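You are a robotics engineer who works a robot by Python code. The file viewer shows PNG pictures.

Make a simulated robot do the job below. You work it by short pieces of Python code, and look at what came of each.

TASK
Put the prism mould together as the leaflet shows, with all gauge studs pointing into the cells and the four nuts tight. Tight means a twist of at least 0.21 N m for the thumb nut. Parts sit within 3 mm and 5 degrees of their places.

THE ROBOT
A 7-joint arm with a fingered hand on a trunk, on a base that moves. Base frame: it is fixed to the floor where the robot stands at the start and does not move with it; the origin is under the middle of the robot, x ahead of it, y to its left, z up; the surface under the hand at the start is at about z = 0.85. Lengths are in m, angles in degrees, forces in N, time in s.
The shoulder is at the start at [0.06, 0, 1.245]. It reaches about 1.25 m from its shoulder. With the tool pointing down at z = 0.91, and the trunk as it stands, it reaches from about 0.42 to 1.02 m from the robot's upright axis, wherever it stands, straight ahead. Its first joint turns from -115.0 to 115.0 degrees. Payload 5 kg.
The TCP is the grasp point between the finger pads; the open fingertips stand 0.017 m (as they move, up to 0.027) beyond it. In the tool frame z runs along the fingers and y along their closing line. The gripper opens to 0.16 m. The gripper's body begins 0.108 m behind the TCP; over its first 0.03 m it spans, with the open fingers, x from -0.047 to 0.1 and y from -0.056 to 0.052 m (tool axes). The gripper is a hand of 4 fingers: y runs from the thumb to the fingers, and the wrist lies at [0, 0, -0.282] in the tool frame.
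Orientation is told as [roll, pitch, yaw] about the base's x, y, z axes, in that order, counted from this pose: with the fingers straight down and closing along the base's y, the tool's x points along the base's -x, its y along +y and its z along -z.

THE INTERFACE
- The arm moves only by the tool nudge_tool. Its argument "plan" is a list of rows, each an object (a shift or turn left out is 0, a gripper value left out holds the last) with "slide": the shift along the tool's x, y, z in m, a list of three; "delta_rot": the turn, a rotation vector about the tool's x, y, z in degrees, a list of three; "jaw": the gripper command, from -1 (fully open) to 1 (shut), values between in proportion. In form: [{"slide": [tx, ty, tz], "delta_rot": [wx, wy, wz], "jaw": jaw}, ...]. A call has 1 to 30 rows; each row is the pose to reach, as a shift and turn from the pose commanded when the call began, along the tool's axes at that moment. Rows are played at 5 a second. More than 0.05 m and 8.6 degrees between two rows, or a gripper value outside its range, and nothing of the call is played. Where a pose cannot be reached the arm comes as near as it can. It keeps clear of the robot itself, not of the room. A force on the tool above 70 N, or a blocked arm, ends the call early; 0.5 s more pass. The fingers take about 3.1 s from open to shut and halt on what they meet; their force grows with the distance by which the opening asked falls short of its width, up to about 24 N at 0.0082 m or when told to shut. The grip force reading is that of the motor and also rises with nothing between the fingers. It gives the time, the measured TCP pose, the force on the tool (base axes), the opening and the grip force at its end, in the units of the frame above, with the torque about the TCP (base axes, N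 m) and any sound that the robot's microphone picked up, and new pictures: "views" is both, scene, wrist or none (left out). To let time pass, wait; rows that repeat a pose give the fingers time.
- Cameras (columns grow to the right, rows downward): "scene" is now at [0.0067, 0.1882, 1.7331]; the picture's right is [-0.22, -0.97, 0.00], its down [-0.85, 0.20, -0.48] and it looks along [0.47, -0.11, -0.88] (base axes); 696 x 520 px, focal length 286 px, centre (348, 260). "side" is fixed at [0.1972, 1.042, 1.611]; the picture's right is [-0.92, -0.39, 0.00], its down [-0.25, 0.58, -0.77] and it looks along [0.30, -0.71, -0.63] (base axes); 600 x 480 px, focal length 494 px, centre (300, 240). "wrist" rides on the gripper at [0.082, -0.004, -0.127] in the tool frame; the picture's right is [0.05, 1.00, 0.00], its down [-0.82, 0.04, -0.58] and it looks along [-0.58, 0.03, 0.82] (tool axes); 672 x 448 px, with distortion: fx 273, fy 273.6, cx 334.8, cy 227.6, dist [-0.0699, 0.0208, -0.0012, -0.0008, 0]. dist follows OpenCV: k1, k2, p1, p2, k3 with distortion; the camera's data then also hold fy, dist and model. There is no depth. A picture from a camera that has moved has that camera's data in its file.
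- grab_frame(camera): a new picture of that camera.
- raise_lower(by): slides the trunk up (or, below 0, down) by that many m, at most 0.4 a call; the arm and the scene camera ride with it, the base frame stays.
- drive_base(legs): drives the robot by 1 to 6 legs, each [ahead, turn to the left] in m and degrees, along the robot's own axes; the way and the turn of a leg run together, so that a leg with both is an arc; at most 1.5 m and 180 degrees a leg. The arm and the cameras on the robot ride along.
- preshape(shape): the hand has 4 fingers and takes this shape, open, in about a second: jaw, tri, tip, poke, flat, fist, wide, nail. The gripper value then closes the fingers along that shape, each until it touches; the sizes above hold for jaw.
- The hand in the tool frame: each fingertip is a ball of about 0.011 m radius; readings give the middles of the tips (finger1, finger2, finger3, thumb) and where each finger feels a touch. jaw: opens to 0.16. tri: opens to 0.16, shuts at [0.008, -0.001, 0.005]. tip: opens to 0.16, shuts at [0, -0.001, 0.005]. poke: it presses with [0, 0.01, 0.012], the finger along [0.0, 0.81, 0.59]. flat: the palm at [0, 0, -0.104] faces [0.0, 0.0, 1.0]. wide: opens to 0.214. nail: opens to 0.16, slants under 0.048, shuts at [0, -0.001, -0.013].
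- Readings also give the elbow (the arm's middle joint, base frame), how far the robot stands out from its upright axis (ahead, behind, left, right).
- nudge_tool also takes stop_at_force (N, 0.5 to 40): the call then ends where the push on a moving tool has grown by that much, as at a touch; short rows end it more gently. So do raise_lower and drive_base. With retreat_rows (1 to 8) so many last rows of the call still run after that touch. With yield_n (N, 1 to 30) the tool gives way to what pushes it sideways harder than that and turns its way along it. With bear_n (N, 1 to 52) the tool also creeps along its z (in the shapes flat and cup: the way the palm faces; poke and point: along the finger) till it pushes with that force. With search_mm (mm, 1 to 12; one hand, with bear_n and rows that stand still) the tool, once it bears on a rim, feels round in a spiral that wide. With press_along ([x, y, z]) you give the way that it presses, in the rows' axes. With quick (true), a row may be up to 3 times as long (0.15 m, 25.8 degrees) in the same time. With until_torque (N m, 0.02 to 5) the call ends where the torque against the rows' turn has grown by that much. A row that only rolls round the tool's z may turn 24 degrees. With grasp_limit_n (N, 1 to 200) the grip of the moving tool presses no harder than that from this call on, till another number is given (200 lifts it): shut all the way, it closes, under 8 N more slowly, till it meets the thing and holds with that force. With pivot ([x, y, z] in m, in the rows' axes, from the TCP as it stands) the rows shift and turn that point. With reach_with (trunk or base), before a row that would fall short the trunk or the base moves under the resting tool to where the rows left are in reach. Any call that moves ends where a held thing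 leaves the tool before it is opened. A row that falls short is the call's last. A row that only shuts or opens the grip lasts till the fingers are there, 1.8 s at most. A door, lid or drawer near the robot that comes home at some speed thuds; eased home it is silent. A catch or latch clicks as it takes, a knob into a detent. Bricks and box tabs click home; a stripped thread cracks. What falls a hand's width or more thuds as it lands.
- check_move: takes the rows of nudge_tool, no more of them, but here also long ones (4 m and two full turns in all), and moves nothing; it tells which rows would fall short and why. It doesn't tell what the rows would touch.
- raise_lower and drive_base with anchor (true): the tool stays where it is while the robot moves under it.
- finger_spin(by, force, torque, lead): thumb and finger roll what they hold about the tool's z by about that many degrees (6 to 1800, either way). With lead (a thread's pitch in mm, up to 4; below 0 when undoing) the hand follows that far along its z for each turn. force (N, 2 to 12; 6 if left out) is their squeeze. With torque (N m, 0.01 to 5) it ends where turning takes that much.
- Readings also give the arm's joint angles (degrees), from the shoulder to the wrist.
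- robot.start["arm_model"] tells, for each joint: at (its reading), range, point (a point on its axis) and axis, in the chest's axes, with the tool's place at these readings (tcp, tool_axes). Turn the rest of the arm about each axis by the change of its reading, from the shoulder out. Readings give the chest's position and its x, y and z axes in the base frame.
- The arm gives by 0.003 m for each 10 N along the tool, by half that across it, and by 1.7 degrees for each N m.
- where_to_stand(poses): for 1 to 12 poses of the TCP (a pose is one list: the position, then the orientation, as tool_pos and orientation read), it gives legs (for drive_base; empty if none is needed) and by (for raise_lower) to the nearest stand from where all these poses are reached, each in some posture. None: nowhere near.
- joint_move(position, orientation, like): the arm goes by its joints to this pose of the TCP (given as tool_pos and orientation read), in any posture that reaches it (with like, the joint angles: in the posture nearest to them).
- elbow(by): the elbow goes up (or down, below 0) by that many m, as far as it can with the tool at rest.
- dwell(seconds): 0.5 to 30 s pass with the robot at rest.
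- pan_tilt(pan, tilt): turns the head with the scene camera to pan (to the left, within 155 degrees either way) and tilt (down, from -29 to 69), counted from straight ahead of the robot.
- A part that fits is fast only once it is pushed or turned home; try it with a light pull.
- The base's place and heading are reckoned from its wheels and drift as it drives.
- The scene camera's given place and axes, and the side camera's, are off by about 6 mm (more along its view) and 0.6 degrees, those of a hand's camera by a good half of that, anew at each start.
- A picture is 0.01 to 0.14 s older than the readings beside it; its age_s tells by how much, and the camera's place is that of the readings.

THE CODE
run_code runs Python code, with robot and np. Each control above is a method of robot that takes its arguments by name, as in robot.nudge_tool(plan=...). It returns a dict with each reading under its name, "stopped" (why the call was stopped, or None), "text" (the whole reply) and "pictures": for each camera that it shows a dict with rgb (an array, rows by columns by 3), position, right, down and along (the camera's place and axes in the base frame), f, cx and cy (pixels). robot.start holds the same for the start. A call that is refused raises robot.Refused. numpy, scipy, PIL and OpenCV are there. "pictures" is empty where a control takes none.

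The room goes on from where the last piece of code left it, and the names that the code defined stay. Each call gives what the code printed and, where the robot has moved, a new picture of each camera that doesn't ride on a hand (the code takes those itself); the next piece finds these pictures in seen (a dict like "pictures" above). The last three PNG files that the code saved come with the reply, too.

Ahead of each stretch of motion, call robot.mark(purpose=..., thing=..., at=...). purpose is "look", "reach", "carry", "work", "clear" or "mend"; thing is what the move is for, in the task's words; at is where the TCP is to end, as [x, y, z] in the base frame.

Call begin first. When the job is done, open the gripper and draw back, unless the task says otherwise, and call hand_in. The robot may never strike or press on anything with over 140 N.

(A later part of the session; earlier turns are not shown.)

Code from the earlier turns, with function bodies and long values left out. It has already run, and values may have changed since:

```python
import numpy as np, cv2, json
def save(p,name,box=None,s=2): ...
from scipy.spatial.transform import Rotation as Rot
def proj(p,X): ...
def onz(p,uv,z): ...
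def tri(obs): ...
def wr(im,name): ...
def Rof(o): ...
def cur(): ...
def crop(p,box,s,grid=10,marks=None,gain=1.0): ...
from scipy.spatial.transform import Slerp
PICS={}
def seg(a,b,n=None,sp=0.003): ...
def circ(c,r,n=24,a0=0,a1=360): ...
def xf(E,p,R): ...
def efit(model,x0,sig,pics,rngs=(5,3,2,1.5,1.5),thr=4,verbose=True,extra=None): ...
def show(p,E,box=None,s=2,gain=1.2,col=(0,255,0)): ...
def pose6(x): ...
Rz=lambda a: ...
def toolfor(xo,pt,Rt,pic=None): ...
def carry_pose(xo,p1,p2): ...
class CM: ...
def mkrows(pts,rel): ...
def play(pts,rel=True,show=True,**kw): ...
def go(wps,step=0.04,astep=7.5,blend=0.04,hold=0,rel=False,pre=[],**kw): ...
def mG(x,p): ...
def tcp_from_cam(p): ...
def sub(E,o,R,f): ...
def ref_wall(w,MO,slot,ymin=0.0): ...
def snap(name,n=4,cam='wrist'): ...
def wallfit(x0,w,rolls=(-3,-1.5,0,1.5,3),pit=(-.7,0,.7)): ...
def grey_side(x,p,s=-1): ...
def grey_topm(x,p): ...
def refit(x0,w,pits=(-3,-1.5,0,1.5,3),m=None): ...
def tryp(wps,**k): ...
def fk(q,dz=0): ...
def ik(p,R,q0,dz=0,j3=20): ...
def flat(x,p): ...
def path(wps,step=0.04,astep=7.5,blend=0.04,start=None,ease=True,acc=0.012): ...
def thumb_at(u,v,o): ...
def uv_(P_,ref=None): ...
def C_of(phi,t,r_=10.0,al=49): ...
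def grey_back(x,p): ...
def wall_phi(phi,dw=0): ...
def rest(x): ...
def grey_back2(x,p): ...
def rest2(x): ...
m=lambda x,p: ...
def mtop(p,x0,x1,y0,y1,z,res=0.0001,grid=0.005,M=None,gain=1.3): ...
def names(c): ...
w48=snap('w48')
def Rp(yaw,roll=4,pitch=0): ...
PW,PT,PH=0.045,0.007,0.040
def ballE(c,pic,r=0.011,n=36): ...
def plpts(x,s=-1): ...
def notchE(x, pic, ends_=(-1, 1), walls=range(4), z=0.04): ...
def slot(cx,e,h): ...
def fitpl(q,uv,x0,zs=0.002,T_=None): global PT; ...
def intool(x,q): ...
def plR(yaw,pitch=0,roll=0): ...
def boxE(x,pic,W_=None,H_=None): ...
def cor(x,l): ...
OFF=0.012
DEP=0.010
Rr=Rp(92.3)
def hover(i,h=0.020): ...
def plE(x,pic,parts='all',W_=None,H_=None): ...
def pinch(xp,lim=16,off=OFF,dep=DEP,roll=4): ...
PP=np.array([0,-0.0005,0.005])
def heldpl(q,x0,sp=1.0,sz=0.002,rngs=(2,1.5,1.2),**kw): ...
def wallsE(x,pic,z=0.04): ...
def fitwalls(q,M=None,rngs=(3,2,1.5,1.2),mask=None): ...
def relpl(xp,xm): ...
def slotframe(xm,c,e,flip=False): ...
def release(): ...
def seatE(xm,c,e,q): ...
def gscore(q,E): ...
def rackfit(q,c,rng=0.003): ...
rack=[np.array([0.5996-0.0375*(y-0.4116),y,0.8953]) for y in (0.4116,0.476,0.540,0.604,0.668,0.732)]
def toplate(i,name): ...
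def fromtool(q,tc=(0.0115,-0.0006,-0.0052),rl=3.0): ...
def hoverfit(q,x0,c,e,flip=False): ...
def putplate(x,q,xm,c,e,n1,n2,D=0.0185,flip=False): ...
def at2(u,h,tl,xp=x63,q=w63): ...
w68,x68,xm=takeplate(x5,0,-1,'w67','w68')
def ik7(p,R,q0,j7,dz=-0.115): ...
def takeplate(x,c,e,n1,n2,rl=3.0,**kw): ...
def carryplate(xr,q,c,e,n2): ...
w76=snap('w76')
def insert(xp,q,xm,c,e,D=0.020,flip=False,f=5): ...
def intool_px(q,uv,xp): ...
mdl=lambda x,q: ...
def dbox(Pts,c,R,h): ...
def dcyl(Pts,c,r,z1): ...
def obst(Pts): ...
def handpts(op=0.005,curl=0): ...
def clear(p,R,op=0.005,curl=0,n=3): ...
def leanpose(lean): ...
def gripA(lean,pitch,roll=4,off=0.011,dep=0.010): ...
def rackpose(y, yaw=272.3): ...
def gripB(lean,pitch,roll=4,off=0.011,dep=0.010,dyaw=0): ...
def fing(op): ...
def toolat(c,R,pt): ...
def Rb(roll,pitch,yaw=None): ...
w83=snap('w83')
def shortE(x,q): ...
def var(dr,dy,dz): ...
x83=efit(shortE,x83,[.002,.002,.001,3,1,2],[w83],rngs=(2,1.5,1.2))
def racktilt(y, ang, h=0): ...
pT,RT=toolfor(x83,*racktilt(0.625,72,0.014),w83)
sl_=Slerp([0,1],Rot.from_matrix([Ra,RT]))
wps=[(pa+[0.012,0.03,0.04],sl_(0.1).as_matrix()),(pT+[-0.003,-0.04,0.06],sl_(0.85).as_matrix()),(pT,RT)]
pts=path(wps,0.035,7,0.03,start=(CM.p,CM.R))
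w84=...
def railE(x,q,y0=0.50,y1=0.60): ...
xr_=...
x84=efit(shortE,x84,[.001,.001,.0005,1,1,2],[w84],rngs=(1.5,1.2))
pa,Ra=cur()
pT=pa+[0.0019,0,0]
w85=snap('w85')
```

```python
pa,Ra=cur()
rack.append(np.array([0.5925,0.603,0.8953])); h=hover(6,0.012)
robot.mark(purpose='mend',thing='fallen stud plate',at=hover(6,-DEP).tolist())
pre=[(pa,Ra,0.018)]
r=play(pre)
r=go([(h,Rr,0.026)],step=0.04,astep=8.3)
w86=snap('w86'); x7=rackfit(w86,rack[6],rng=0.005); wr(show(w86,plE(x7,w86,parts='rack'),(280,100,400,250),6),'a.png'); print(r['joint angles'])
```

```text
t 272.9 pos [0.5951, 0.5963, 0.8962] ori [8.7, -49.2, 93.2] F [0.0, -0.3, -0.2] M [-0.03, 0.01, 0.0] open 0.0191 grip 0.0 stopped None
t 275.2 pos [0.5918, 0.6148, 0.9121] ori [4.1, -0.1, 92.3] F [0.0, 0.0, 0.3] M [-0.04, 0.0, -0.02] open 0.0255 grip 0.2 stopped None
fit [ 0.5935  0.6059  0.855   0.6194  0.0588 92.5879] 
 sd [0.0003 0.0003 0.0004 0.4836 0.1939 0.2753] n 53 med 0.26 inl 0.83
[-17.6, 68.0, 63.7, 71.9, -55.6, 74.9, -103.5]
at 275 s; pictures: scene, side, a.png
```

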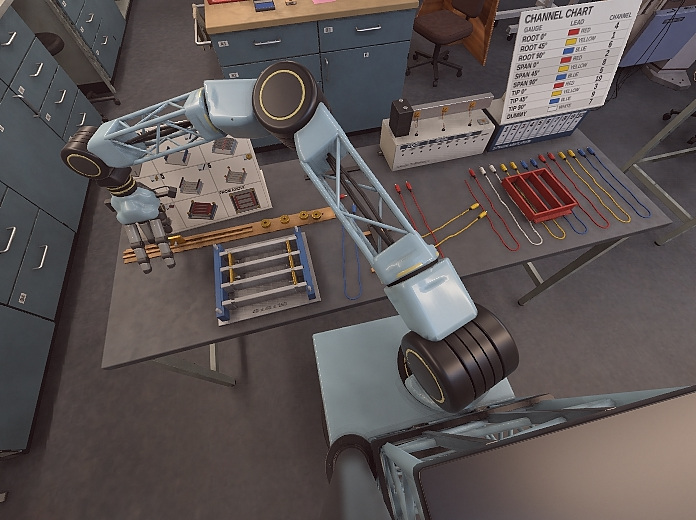

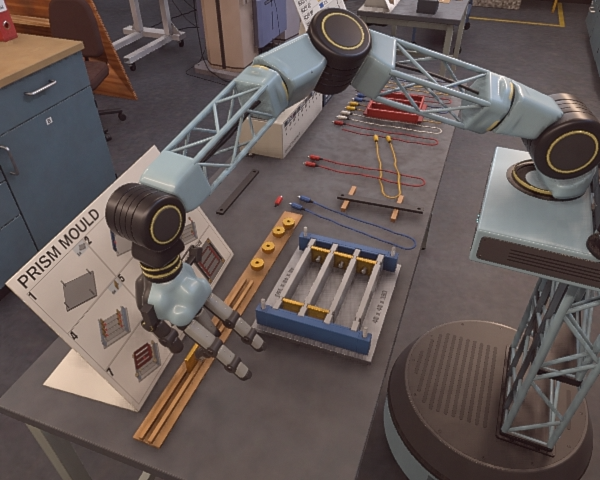

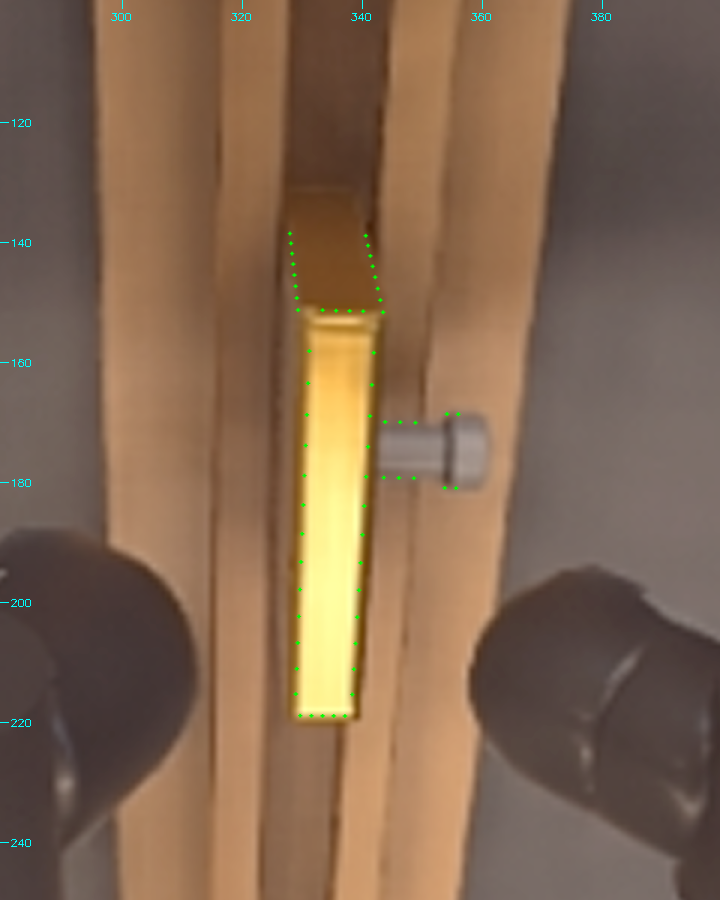

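```python
def pinch(xp,lim=16,off=OFF,dep=DEP,roll=4):
    po,Ro=pose6(xp); tc=po+Ro@[off,0,PH-dep]
    Rg=Rp(xp[5],roll); pg=tc-Rg@PP; pa,Ra=cur(); d=pa[2]-pg[2]
    r=play([(pg+[0,0,d*s],Rg) for s in (0.8,0.42,0.12,0)]+[(pg,Rg,0.0)],grasp_limit_n=lim)
    print(r['fingertips'],r.get('touch')); return r,pg,Rg
robot.mark(purpose='reach',thing='last stud plate',at=hover(6,-DEP).tolist())
w88,x88,xm=takeplate(x7,0,1,'w87','w88')
```

```text
t 278.0 pos [0.5918, 0.6205, 0.8889] ori [3.5, 0.1, 92.4] F [0.3, -0.8, -0.4] M [0.03, -0.02, 0.01] open 0.0045 grip 15.9 stopped None
[[0.0302, 0.1139, -0.0065], [-0.0006, 0.0124, 0.0054], [-0.0299, 0.1141, -0.0065], [0.0004, -0.013, 0.0023]] [None, [-0.0001, 0.0043, 0.0047], None, [0.0003, -0.0037, 0.0039]]
fit [ 0.5915  0.6069  0.8561  5.8073  0.057  92.7613] 
 sd [0.0004 0.0003 0.0006 0.5241 0.1916 0.4084] n 35 med 0.27 inl 0.71
top centre in tool [ 0.0132 -0.0032 -0.0064] axes [[-1.0, 0.006, 0.002], [0.006, 0.999, -0.037], [-0.002, -0.037, -0.999]]
t 282.2 pos [0.353, 0.4314, 0.9458] ori [3.1, 0.3, -177.9] F [-0.2, -0.7, -1.3] M [0.02, 0.02, -0.02] open 0.0044 grip 15.5 stopped None
[[0.0305, 0.0957, 0.0041], [-0.0006, 0.0124, 0.0054], [-0.0298, 0.0952, 0.0037], [-0.0001, -0.0136, 0.004]] [None, [0.0002, 0.0038, 0.0052], None, [0.0003, -0.0043, 0.004]] [1.7, 61.2, 83.8, 122.2, -66.7, 73.2, -157.5] [0.5017, 0.0293, 1.3666]
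fit [ 0.4219  0.3505  0.8633  2.3392 -0.0497 -0.0266  0.0002  0.0005 -0.0004 -0.0004  0.0001  0.0001 -0.0003  0.0001] 
 sd [0.0002 0.0003 0.0002 0.0282 0.0813 0.0934 0.0003 0.0002 0.0002 0.0004 0.0004 0.0003 0.0003 0.0004] n 183 med 0.34 inl 0.7
fit [   0.3664    0.4325    0.9109   -2.5996   -0.9576 -178.4812] 
 sd [0.0002 0.0002 0.0003 0.2997 0.3009 0.2726] n 68 med 0.24 inl 0.81
top centre in tool [ 0.0132  0.0004 -0.0063] axes [[-1.0, -0.01, -0.02], [-0.012, 0.995, 0.097], [0.019, 0.097, -0.995]]
bottom corners in mould [[-29.6, 83.8, 47.4], [-74.6, 84.4, 48.1]] rot [ -2.6  -1.  179.2]
at 282 s; pictures: scene, side, c.png, a.png, b.png
```

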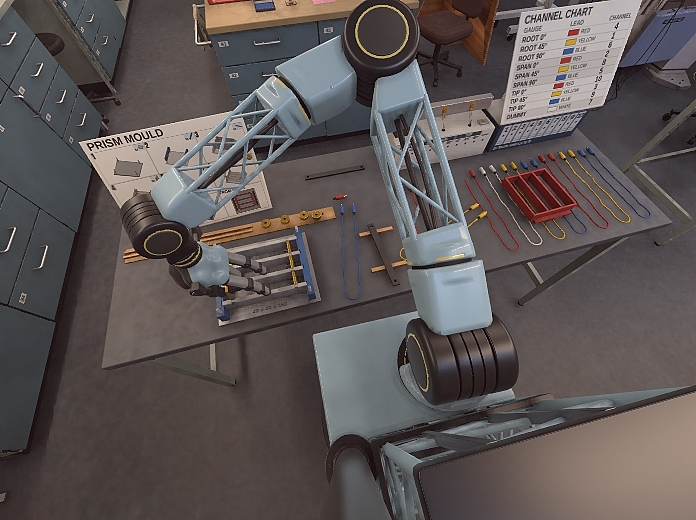

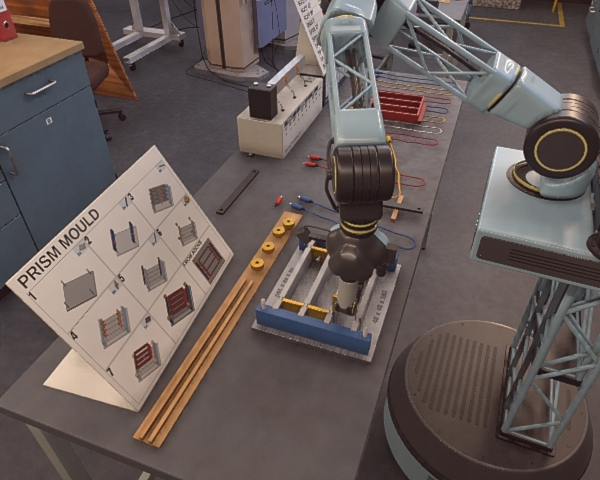

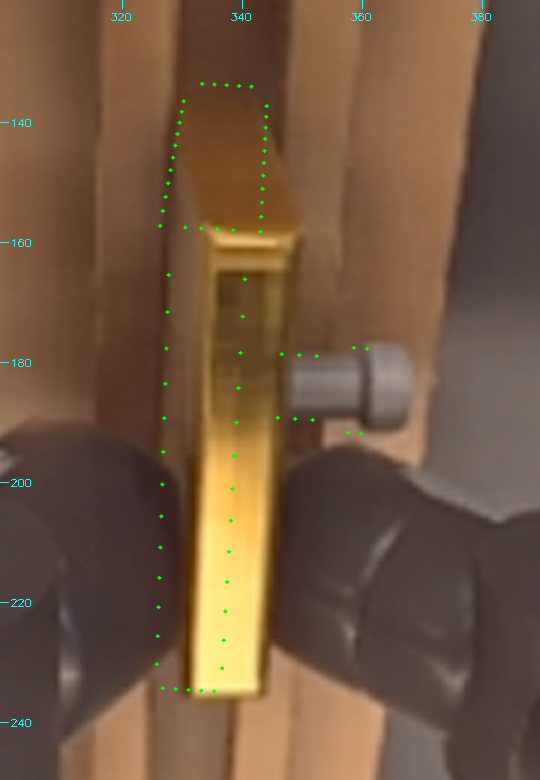

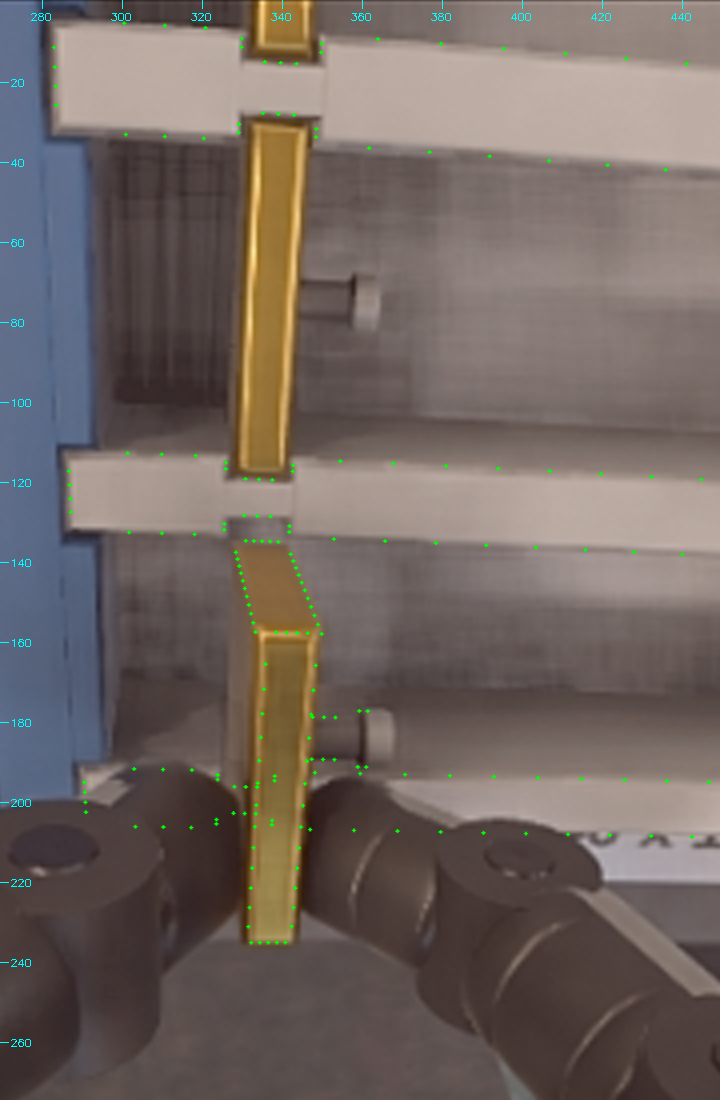

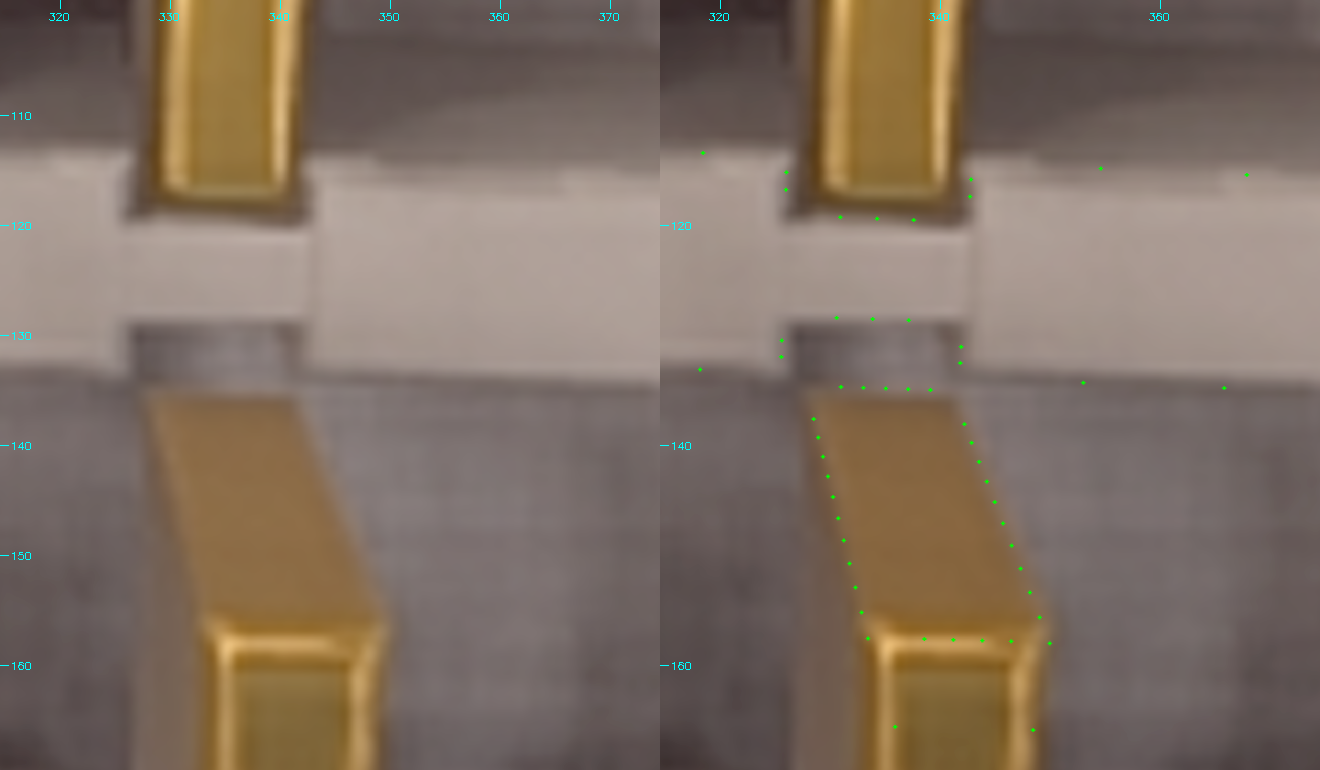

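```python
at=putplate(x88,w88,xm,0,1,'w89','w90',D=0.018)
```

```text
gap 0.0462 yaw -177.63
t 284.7 pos [0.3539, 0.4306, 0.9199] ori [5.5, 1.0, -176.9] F [0.0, 0.7, 0.7] M [0.04, -0.01, -0.05] open 0.0041 grip 15.6 stopped None
short by [ 0.     -0.0009  0.0011] [[0.0305, 0.0957, 0.0041], [-0.0006, 0.0124, 0.0054], [-0.0298, 0.0952, 0.0037], [-0.0001, -0.0136, 0.004]] [None, [0.0, 0.0047, 0.0049], None, [-0.0007, -0.0056, 0.0062]] [-1.1, 62.3, 80.6, 121.7, -68.6, 73.8, -157.0]
in-hand match 5.9666634 5.129233
t 286.8 pos [0.3543, 0.431, 0.9396] ori [5.5, 1.0, -176.9] F [0.3, 0.5, 0.2] M [0.02, 0.01, -0.01] open 0.0264 grip 0.0 stopped None
fit [ 0.4213  0.3509  0.8649  2.2491 -0.0207 -0.0336  0.0002  0.0006 -0.0004 -0.0004  0.0001  0.0001 -0.0003  0.0001] 
 sd [0.0002 0.0003 0.0002 0.0261 0.0795 0.0926 0.0003 0.0002 0.0002 0.0004 0.0004 0.0003 0.0003 0.0004] n 179 med 0.29 inl 0.74
at 287 s; pictures: scene, side, a.png
```

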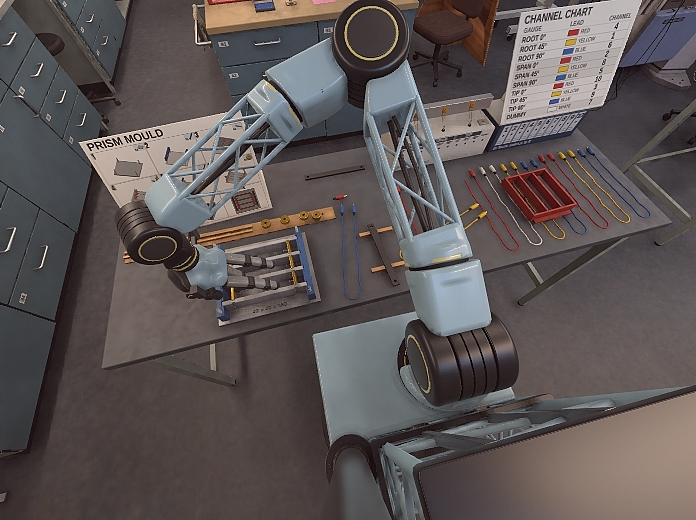

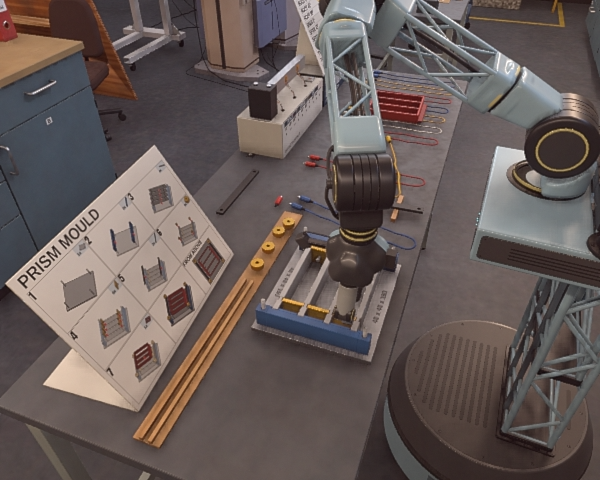

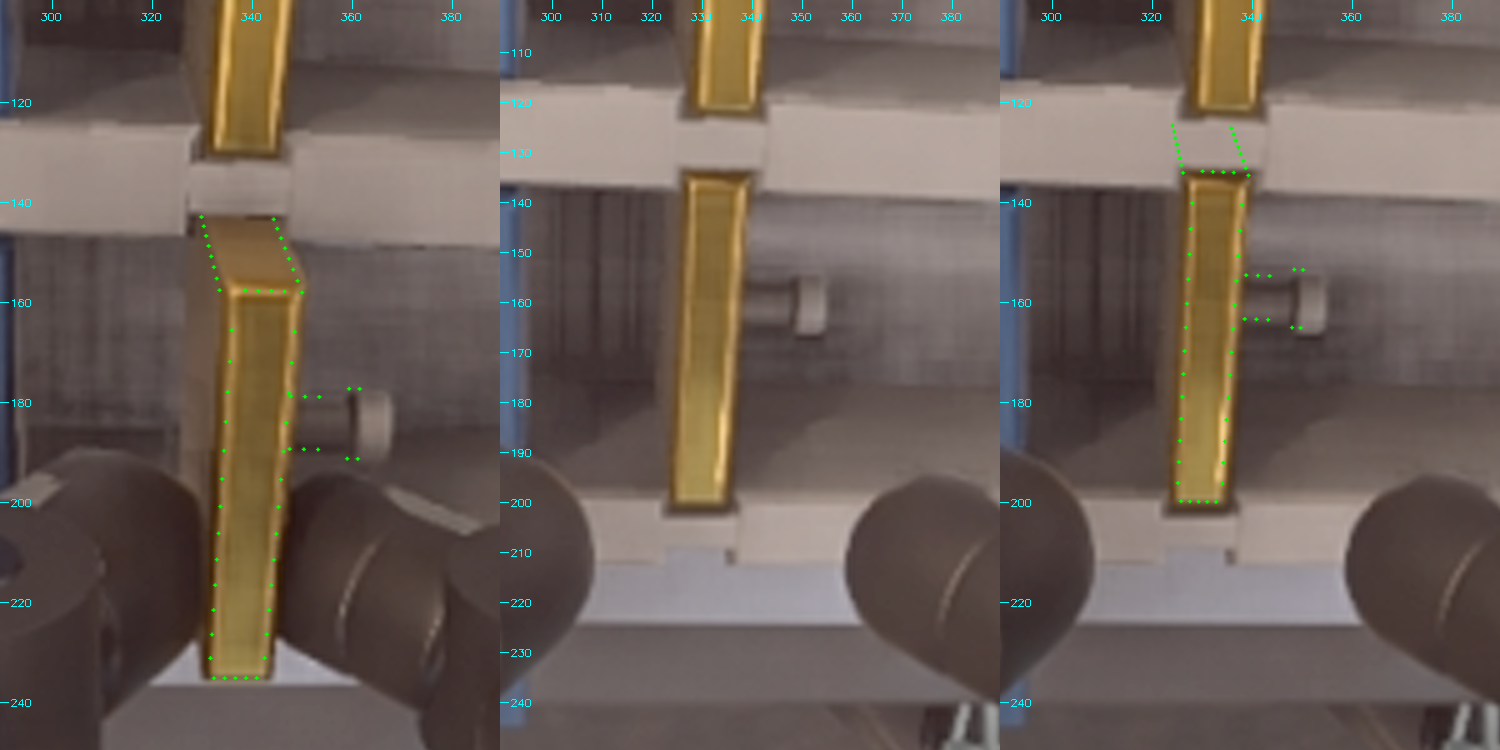

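```python
for k,q in PICS.items():
    if q.get('cam','wrist')=='wrist':
        a=proj(q,np.array([[0.318,-0.01,0.872],[0.517,0.004,0.872],[0.788,0.167,0.859],[0.795,-0.033,0.859]]))
        ok=(a[:,0]>0)&(a[:,0]<672)&(a[:,1]>0)&(a[:,1]<400)
        if ok.any(): print(k,[(i,a[i].round().astype(int).tolist()) for i in range(4) if ok[i]],end=' | ')
wr(crop(PICS['w68'],(0,60,140,290),5,grid=20,gain=1.3),'a.png'); wr(crop(PICS['w48'],(255,335,425,405),8,grid=20,gain=1.3),'b.png'); wr(crop(PICS['w2'],(0,0,672,448),2,grid=50),'c.png')
```

```text
w0 [(2, [282, 184]), (3, [144, 182])] | w1 [(1, [137, 218]), (2, [451, 45]), (3, [402, 255])] | w2 [(1, [73, 276]), (2, [505, 52]), (3, [417, 315])] | w3 [(2, [173, 344]), (3, [62, 338])] | w4 [(2, [138, 357]), (3, [19, 353])] | w8 [(1, [156, 229]), (2, [301, 359]), (3, [187, 353])] | w9 [(1, [108, 233]), (2, [277, 359]), (3, [160, 355])] | w10 [(1, [53, 282]), (3, [136, 400])] | w13 [(0, [204, 377]), (1, [326, 380]), (2, [529, 319]), (3, [476, 386])] | w14 [(0, [204, 367]), (1, [324, 365]), (2, [520, 303]), (3, [468, 364])] | w15 [(0, [192, 396]), (1, [322, 392]), (2, [534, 330]), (3, [473, 386])] | w21 [(0, [221, 399]), (1, [353, 374]), (2, [535, 278]), (3, [486, 352])] | w22 [(1, [356, 381]), (2, [549, 288]), (3, [496, 362])] | w23 [(2, [576, 313]), (3, [512, 387])] | w24 [(3, [449, 111])] | w25 [(1, [10, 184]), (3, [435, 258])] | w26 [(3, [481, 117])] | w27 [(3, [475, 116])] | w28 [(0, [261, 384]), (1, [387, 379]), (2, [593, 306]), (3, [527, 376])] | w29 [(0, [253, 397]), (1, [385, 390]), (2, [597, 318]), (3, [524, 383])] | w30 [(2, [596, 321])] | w31 [(2, [601, 329])] | w32 [(2, [625, 351])] | w35 [(0, [293, 399]), (1, [421, 391]), (2, [622, 311]), (3, [558, 389])] | w36 [(0, [238, 376]), (1, [351, 324]), (2, [484, 222]), (3, [442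, 285])] | w37 [(1, [360, 342]), (2, [500, 233]), (3, [452, 297])] | w38 [(1, [358, 344]), (2, [498, 235]), (3, [450, 298])] | w39 [(0, [226, 391]), (1, [346, 335]), (2, [485, 229]), (3, [440, 292])] | w40 [(1, [348, 332]), (2, [469, 219]), (3, [429, 282])] | w41 [(0, [260, 383]), (1, [372, 331]), (2, [505, 229]), (3, [458, 291])] | w42 [(0, [290, 363]), (1, [414, 357]), (2, [625, 293]), (3, [542, 352])] | w43 [(0, [286, 368]), (1, [410, 362]), (2, [624, 300]), (3, [540, 357])] | w44 [(0, [285, 367]), (1, [409, 362]), (2, [622, 299]), (3, [539, 357])] | w45 [(0, [291, 399]), (1, [421, 392]), (2, [627, 315]), (3, [555, 389])] | w46 [(2, [632, 322]), (3, [558, 395])] | w47 [(2, [658, 343])] | w48 [(0, [278, 380]), (1, [402, 374]), (2, [595, 298]), (3, [533, 372])] | w57 [(1, [48, 228]), (2, [252, 371]), (3, [124, 366])] | w58 [(1, [24, 248]), (2, [253, 386]), (3, [120, 383])] | w59 [(1, [41, 235]), (2, [254, 374]), (3, [126, 371])] | w62 [(2, [243, 354]), (3, [100, 354])] | w63 [(2, [240, 347]), (3, [97, 345])] | w64 [(2, [237, 374]), (3, [85, 373])] | w65 [(2, [241, 359]), (3, [96, 357])] | w68 [(1, [83, 261]), (2, [259, 380]), (3, [143, 373])] | w69 [(1, [47, 289])] | w70 [(1, [61, 274]), (2, [251, 389]), (3, [128, 388])] | w78 [(0, [649, 284])] | w79 [(0, [662, 297])] | w80 [(0, [645, 285])] |
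at 287 s; pictures: a.png, b.png, c.png
```

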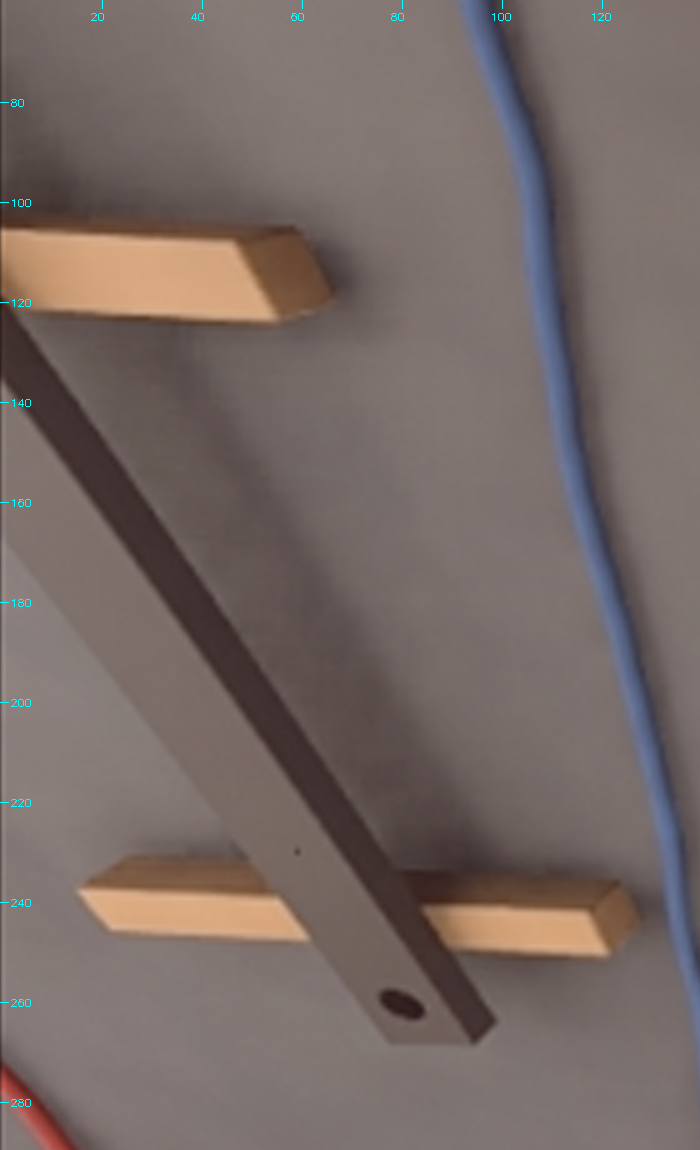

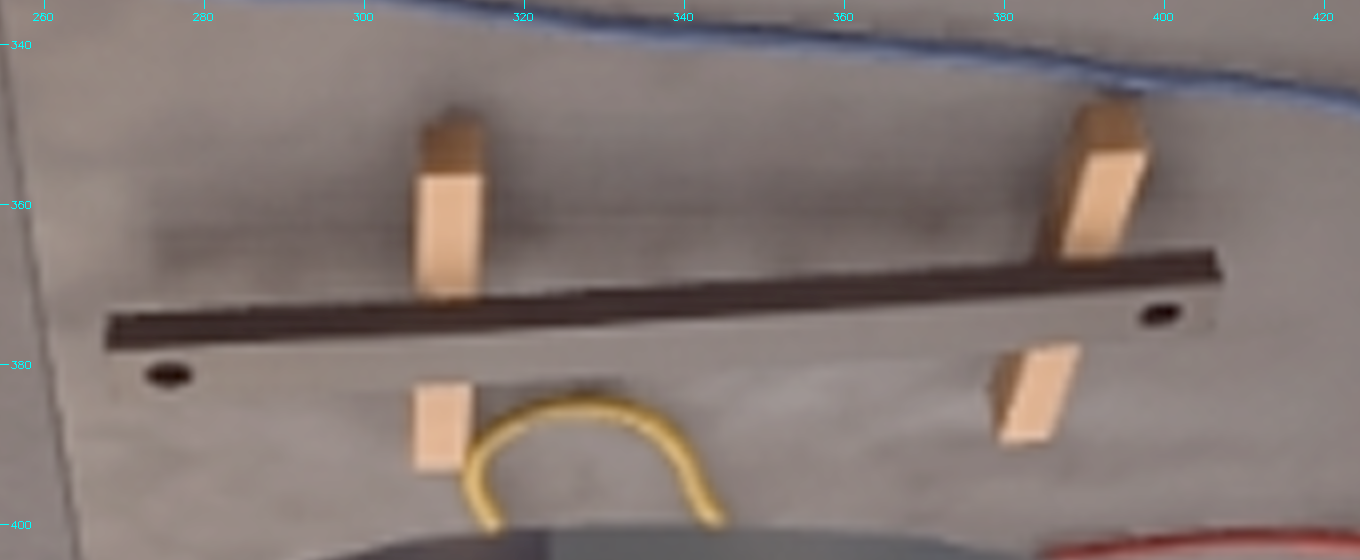

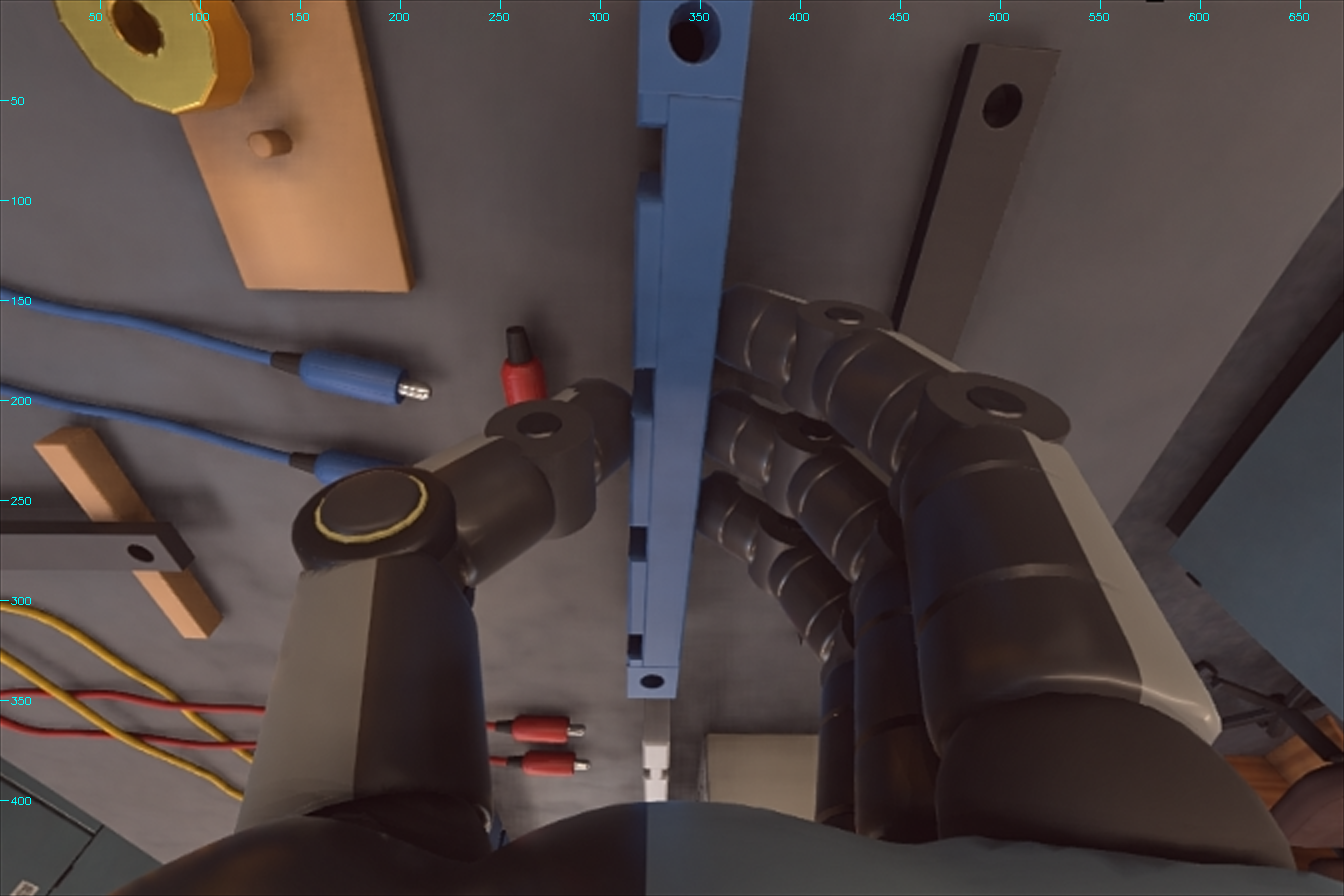

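```python
BL,BW,BT,BH=0.224,0.020,0.008,0.010
def barE(x,q,L=None,W_=None,T_=None,Hd=None,sp=0.008,holes=True):
    L=L or BL; W_=W_ or BW; T_=T_ or BT; Hd=Hd or BH
    po,Ro=pose6(x); c=Ro.T@(q['position']-po); E=[]   # origin: middle of the top face
    for s in (-1,1):
        E.append(seg([-L/2+.002,s*W_/2,0],[L/2-.002,s*W_/2,0],sp=sp))
        E.append(seg([s*L/2,-W_/2+.001,0],[s*L/2,W_/2-.001,0],n=6))
        if s*c[1]>W_/2+0.02: E.append(seg([-L/2+.002,s*W_/2,-T_],[L/2-.002,s*W_/2,-T_],sp=sp))
        if holes: E.append(circ([s*0.1,0,0],Hd/2,16))
    return xf(np.vstack(E),po,Ro)
print(tri([(w48,(399.5,373.7)),(w68,(80,260.3)),(PICS['w2'],(70.5,276.3))]),onz(w48,(275.5,381.3),0.872))
ks=['w48','w68','w2','w57']
def mb(x,q):
    i=ks.index(q['name']); return barE(np.r_[x[:3]+x[8+3*i:11+3*i],0,0,x[3]],q,*x[4:8])
qq=[dict(PICS[k]) for k in ks]
qq[2]['mask']=np.ones((448,672),bool); qq[2]['mask'][:, :110]=False
x=efit(mb,np.r_[0.4155,-0.004,0.872,4,BL,BW,BT,BH,np.zeros(12)],[.003,.003,.002,1,.003,.001,.001,.001]+[.001]*12,qq,rngs=(3,2,1.5,1.2))
wr(show(w68,mb(x,w68),(0,60,140,290),5),'a.png'); wr(show(w48,mb(x,w48),(255,335,425,405),8),'b.png')
print('blocks',[onz(w48,u,0.864).round(4).tolist() for u in [(306.8,356.3),(315,356),(306,393),(313,393),(390.7,353.5),(398.3,353),(379.5,390),(385.7,389.5)]])
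xB2=np.r_[x[:3],0,0,x[3]]
```

```text
(array([0.5139, 0.0028, 0.872 ]), [array([1. , 0.3]), array([ 0.4, -1.6]), array([-0.8,  0.8])]) [ 0.3137 -0.0137  0.872 ]
fit [ 0.4146 -0.0053  0.8724  4.7455  0.2234  0.0197  0.0075  0.0089 -0.0013 -0.0004 -0.0007  0.0009 -0.      0.0009 -0.0001  0.0005 -0.0006  0.0004 -0.0001
  0.0004] 
 sd [0.0006 0.0007 0.0006 0.0819 0.0004 0.0002 0.0001 0.0002 0.0006 0.0007 0.0006 0.0007 0.0007 0.0007 0.0009 0.0007 0.0007 0.0007 0.0008 0.0007] n 272 med 0.1 inl 1.0
blocks [[0.3597, 0.0419, 0.864], [0.3719, 0.0427, 0.864], [0.3642, -0.0671, 0.864], [0.3763, -0.0675, 0.864], [0.4886, 0.0478, 0.864], [0.5007, 0.0488, 0.864], [0.494, -0.0624, 0.864], [0.5052, -0.0613, 0.864]]
at 287 s; pictures: a.png, b.png
```

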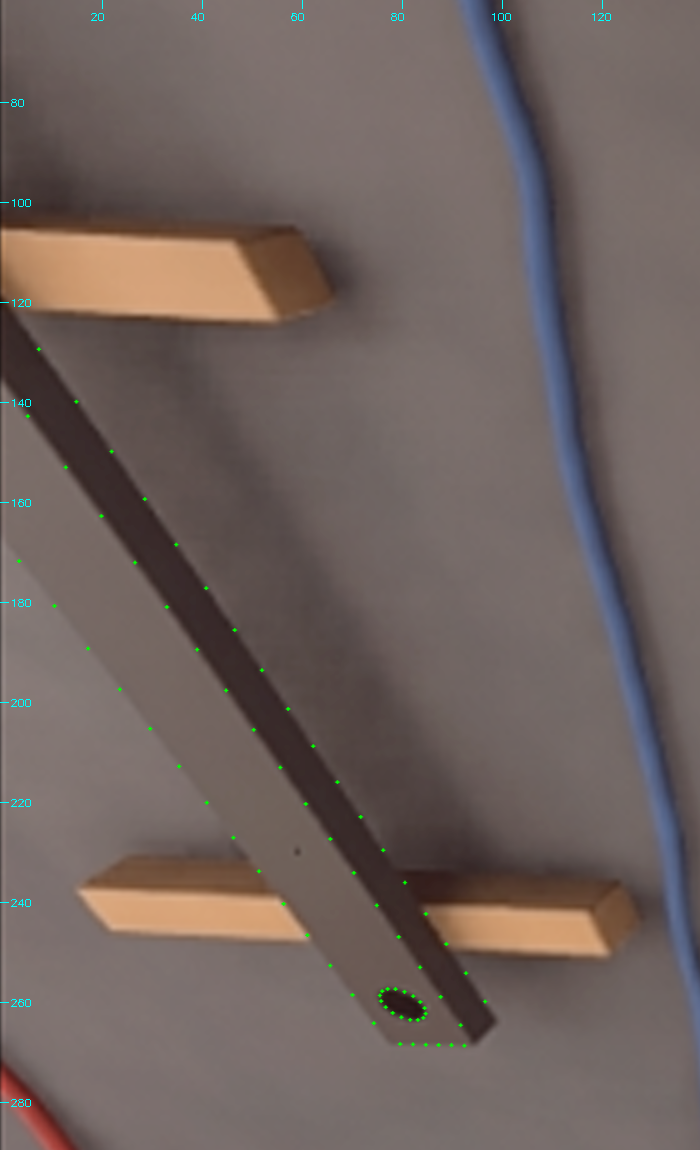

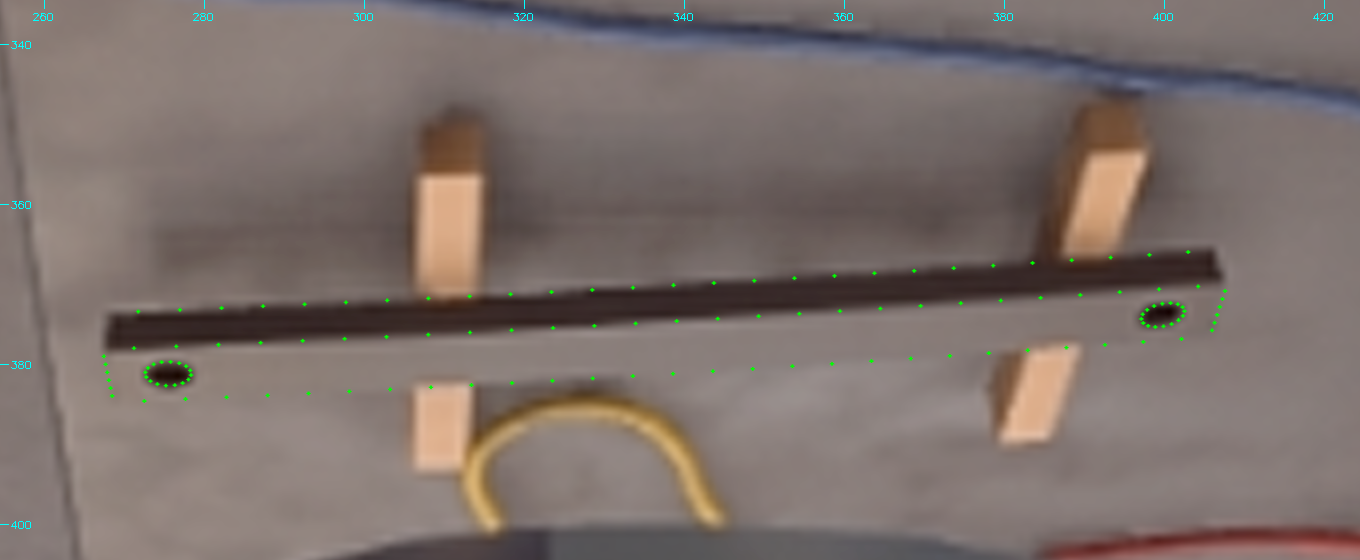

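```python
BL,BW,BT,BH=0.2235,0.020,0.0078,0.0092
def gripbar(xb,off=-0.014,pitch=8,dz=-0.0045,roll=4):
    po,Ro=pose6(xb); Rg=Rof([roll,pitch,xb[5]]); return po+Ro@[off,0,dz]-Rg@PP,Rg
pa,Ra=cur()
for pitch in (0,4,8,12):
    pg,Rg=gripbar(xB2,pitch=pitch)
    wps=[(pa+[0.02,-0.02,0.035],Rz(-10)@Ra),(np.array([0.46,0.22,0.99]),Rof([4,pitch/2,90])),(pg+[0.03,0.03,0.08],Rz(10)@Rg),(pg+[0,0,0.03],Rg),(pg,Rg),(pg+[0,0,0.05],Rg)]
    pts=path(wps,0.04,8,0.02,start=(CM.p,CM.R)); 
    idx=np.unique(np.linspace(0,len(pts)-1,min(30,len(pts))).round().astype(int))
    print(pitch,pg.round(3),robot.check_move(plan=mkrows([pts[i][:2] for i in idx],False))['text'][:420],ik(pg,Rg,[30,20,50,135,-35,35,-25],-0.115,50))
```

```text
0 [ 0.401 -0.006  0.873] would fall short: row 26, 27, 28, 29, 30 (row 26: joint 4 at its end (1 is at the shoulder); short by 0.009 m and 1.0 degrees; the last pose is in reach with the trunk moved by -0.05 m; with reach_with the robot looks for a place from which the rows are in reach)
fingertips at the last pose, as now bent (base frame): [[0.361, 0.113, 0.945], [0.399, 0.018, 0.917], [0.42, 0.118, 0.945], [0.403, -0.033, 0.917]] (array([ 50.,  26.,  50., 149., -49.,  21., -50.]), np.float64(0.0))
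4 [ 0.401 -0.006  0.873] every row is in reach
fingertips at the last pose, as now bent (base frame): [[0.363, 0.113, 0.947], [0.399, 0.018, 0.917], [0.422, 0.118, 0.943], [0.403, -0.033, 0.917]] (array([ 49.,  28.,  50., 146., -43.,  26., -55.]), np.float64(0.0))
8 [ 0.401 -0.006  0.873] every row is in reach
fingertips at the last pose, as now bent (base frame): [[0.365, 0.114, 0.949], [0.399, 0.018, 0.917], [0.424, 0.119, 0.941], [0.403, -0.033, 0.917]] (array([ 48.,  30.,  50., 144., -39.,  31., -58.]), np.float64(0.0))
12 [ 0.402 -0.006  0.873] every row is in reach
fingertips at the last pose, as now bent (base frame): [[0.367, 0.114, 0.951], [0.399, 0.018, 0.917], [0.425, 0.119, 0.938], [0.403, -0.033, 0.917]] (array([ 47.,  32.,  50., 141., -37.,  36., -60.]), np.float64(0.0))
at 287 s; pictures: scene, side
```

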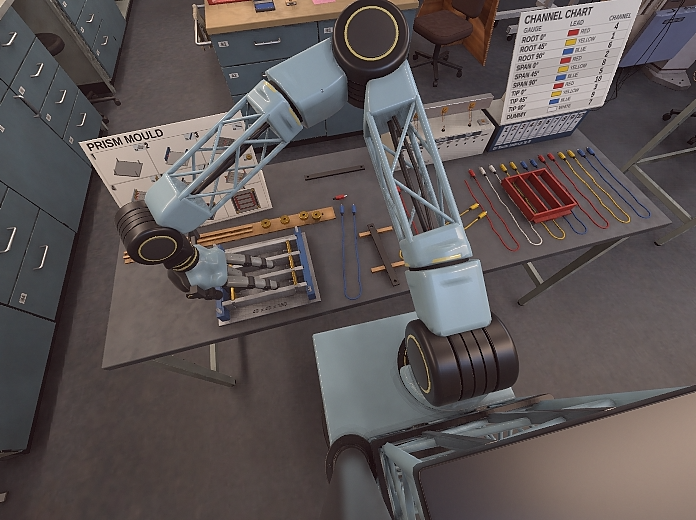

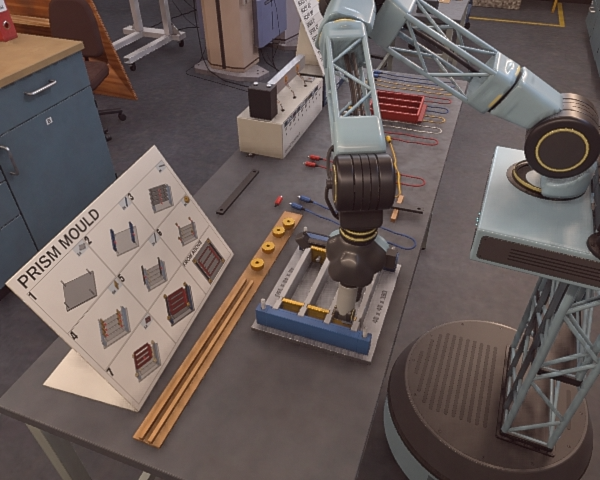

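```python
pg,Rg=gripbar(xB2,pitch=7)
robot.mark(purpose='reach',thing='first clamp bar',at=pg.tolist())
r=go([(pa+[0.012,-0.016,0.035],Rz(-6)@Ra,0.036),(np.array([0.44,0.22,0.985]),Rof([4,3,95]),0.036),(pg+[0.012,0.03,0.075],Rz(12)@Rg,0.036),(pg+[0,0,0.022],Rg,0.036)],step=0.045,astep=8.3,blend=0.03)
print(r['joint angles'],r['fingertips'])
w91=snap('w91'); save(w91,'b.png')
best=max((xB2+[dx,dy,0,0,0,dw] for dx in np.arange(-.003,.0031,.0006) for dy in np.arange(-.003,.0031,.0005) for dw in (-.4,0,.4)),key=lambda x:gscore(w91,barE(x,w91)))
x91=efit(barE,best,[.002,.002,.0015,.1,.1,.5],[w91],rngs=(2,1.5,1.2))
wr(np.hstack([show(w91,barE(x91,w91),(290,0,400,160),6),show(w91,barE(x91,w91),(280,180,390,340),6)]),'a.png')
```

```text
t 293.0 pos [0.4027, -0.0071, 0.8943] ori [3.9, 6.7, 4.8] F [0.8, 0.5, 0.2] M [-0.03, -0.01, 0.02] open 0.0368 grip 0.0 stopped None
[58.3, 31.7, 62.2, 144.1, -44.1, 36.1, -53.2] [[0.0288, 0.1238, -0.0147], [-0.0002, 0.0278, 0.0069], [-0.0294, 0.1248, -0.0154], [0.0002, -0.0301, 0.004]]
fit [ 0.4165 -0.0066  0.8707 -0.0018  0.0316  4.7202] 
 sd [0.0001 0.0001 0.0002 0.0999 0.0964 0.041 ] n 81 med 0.27 inl 0.94
at 293 s; pictures: scene, side, b.png, a.png
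```

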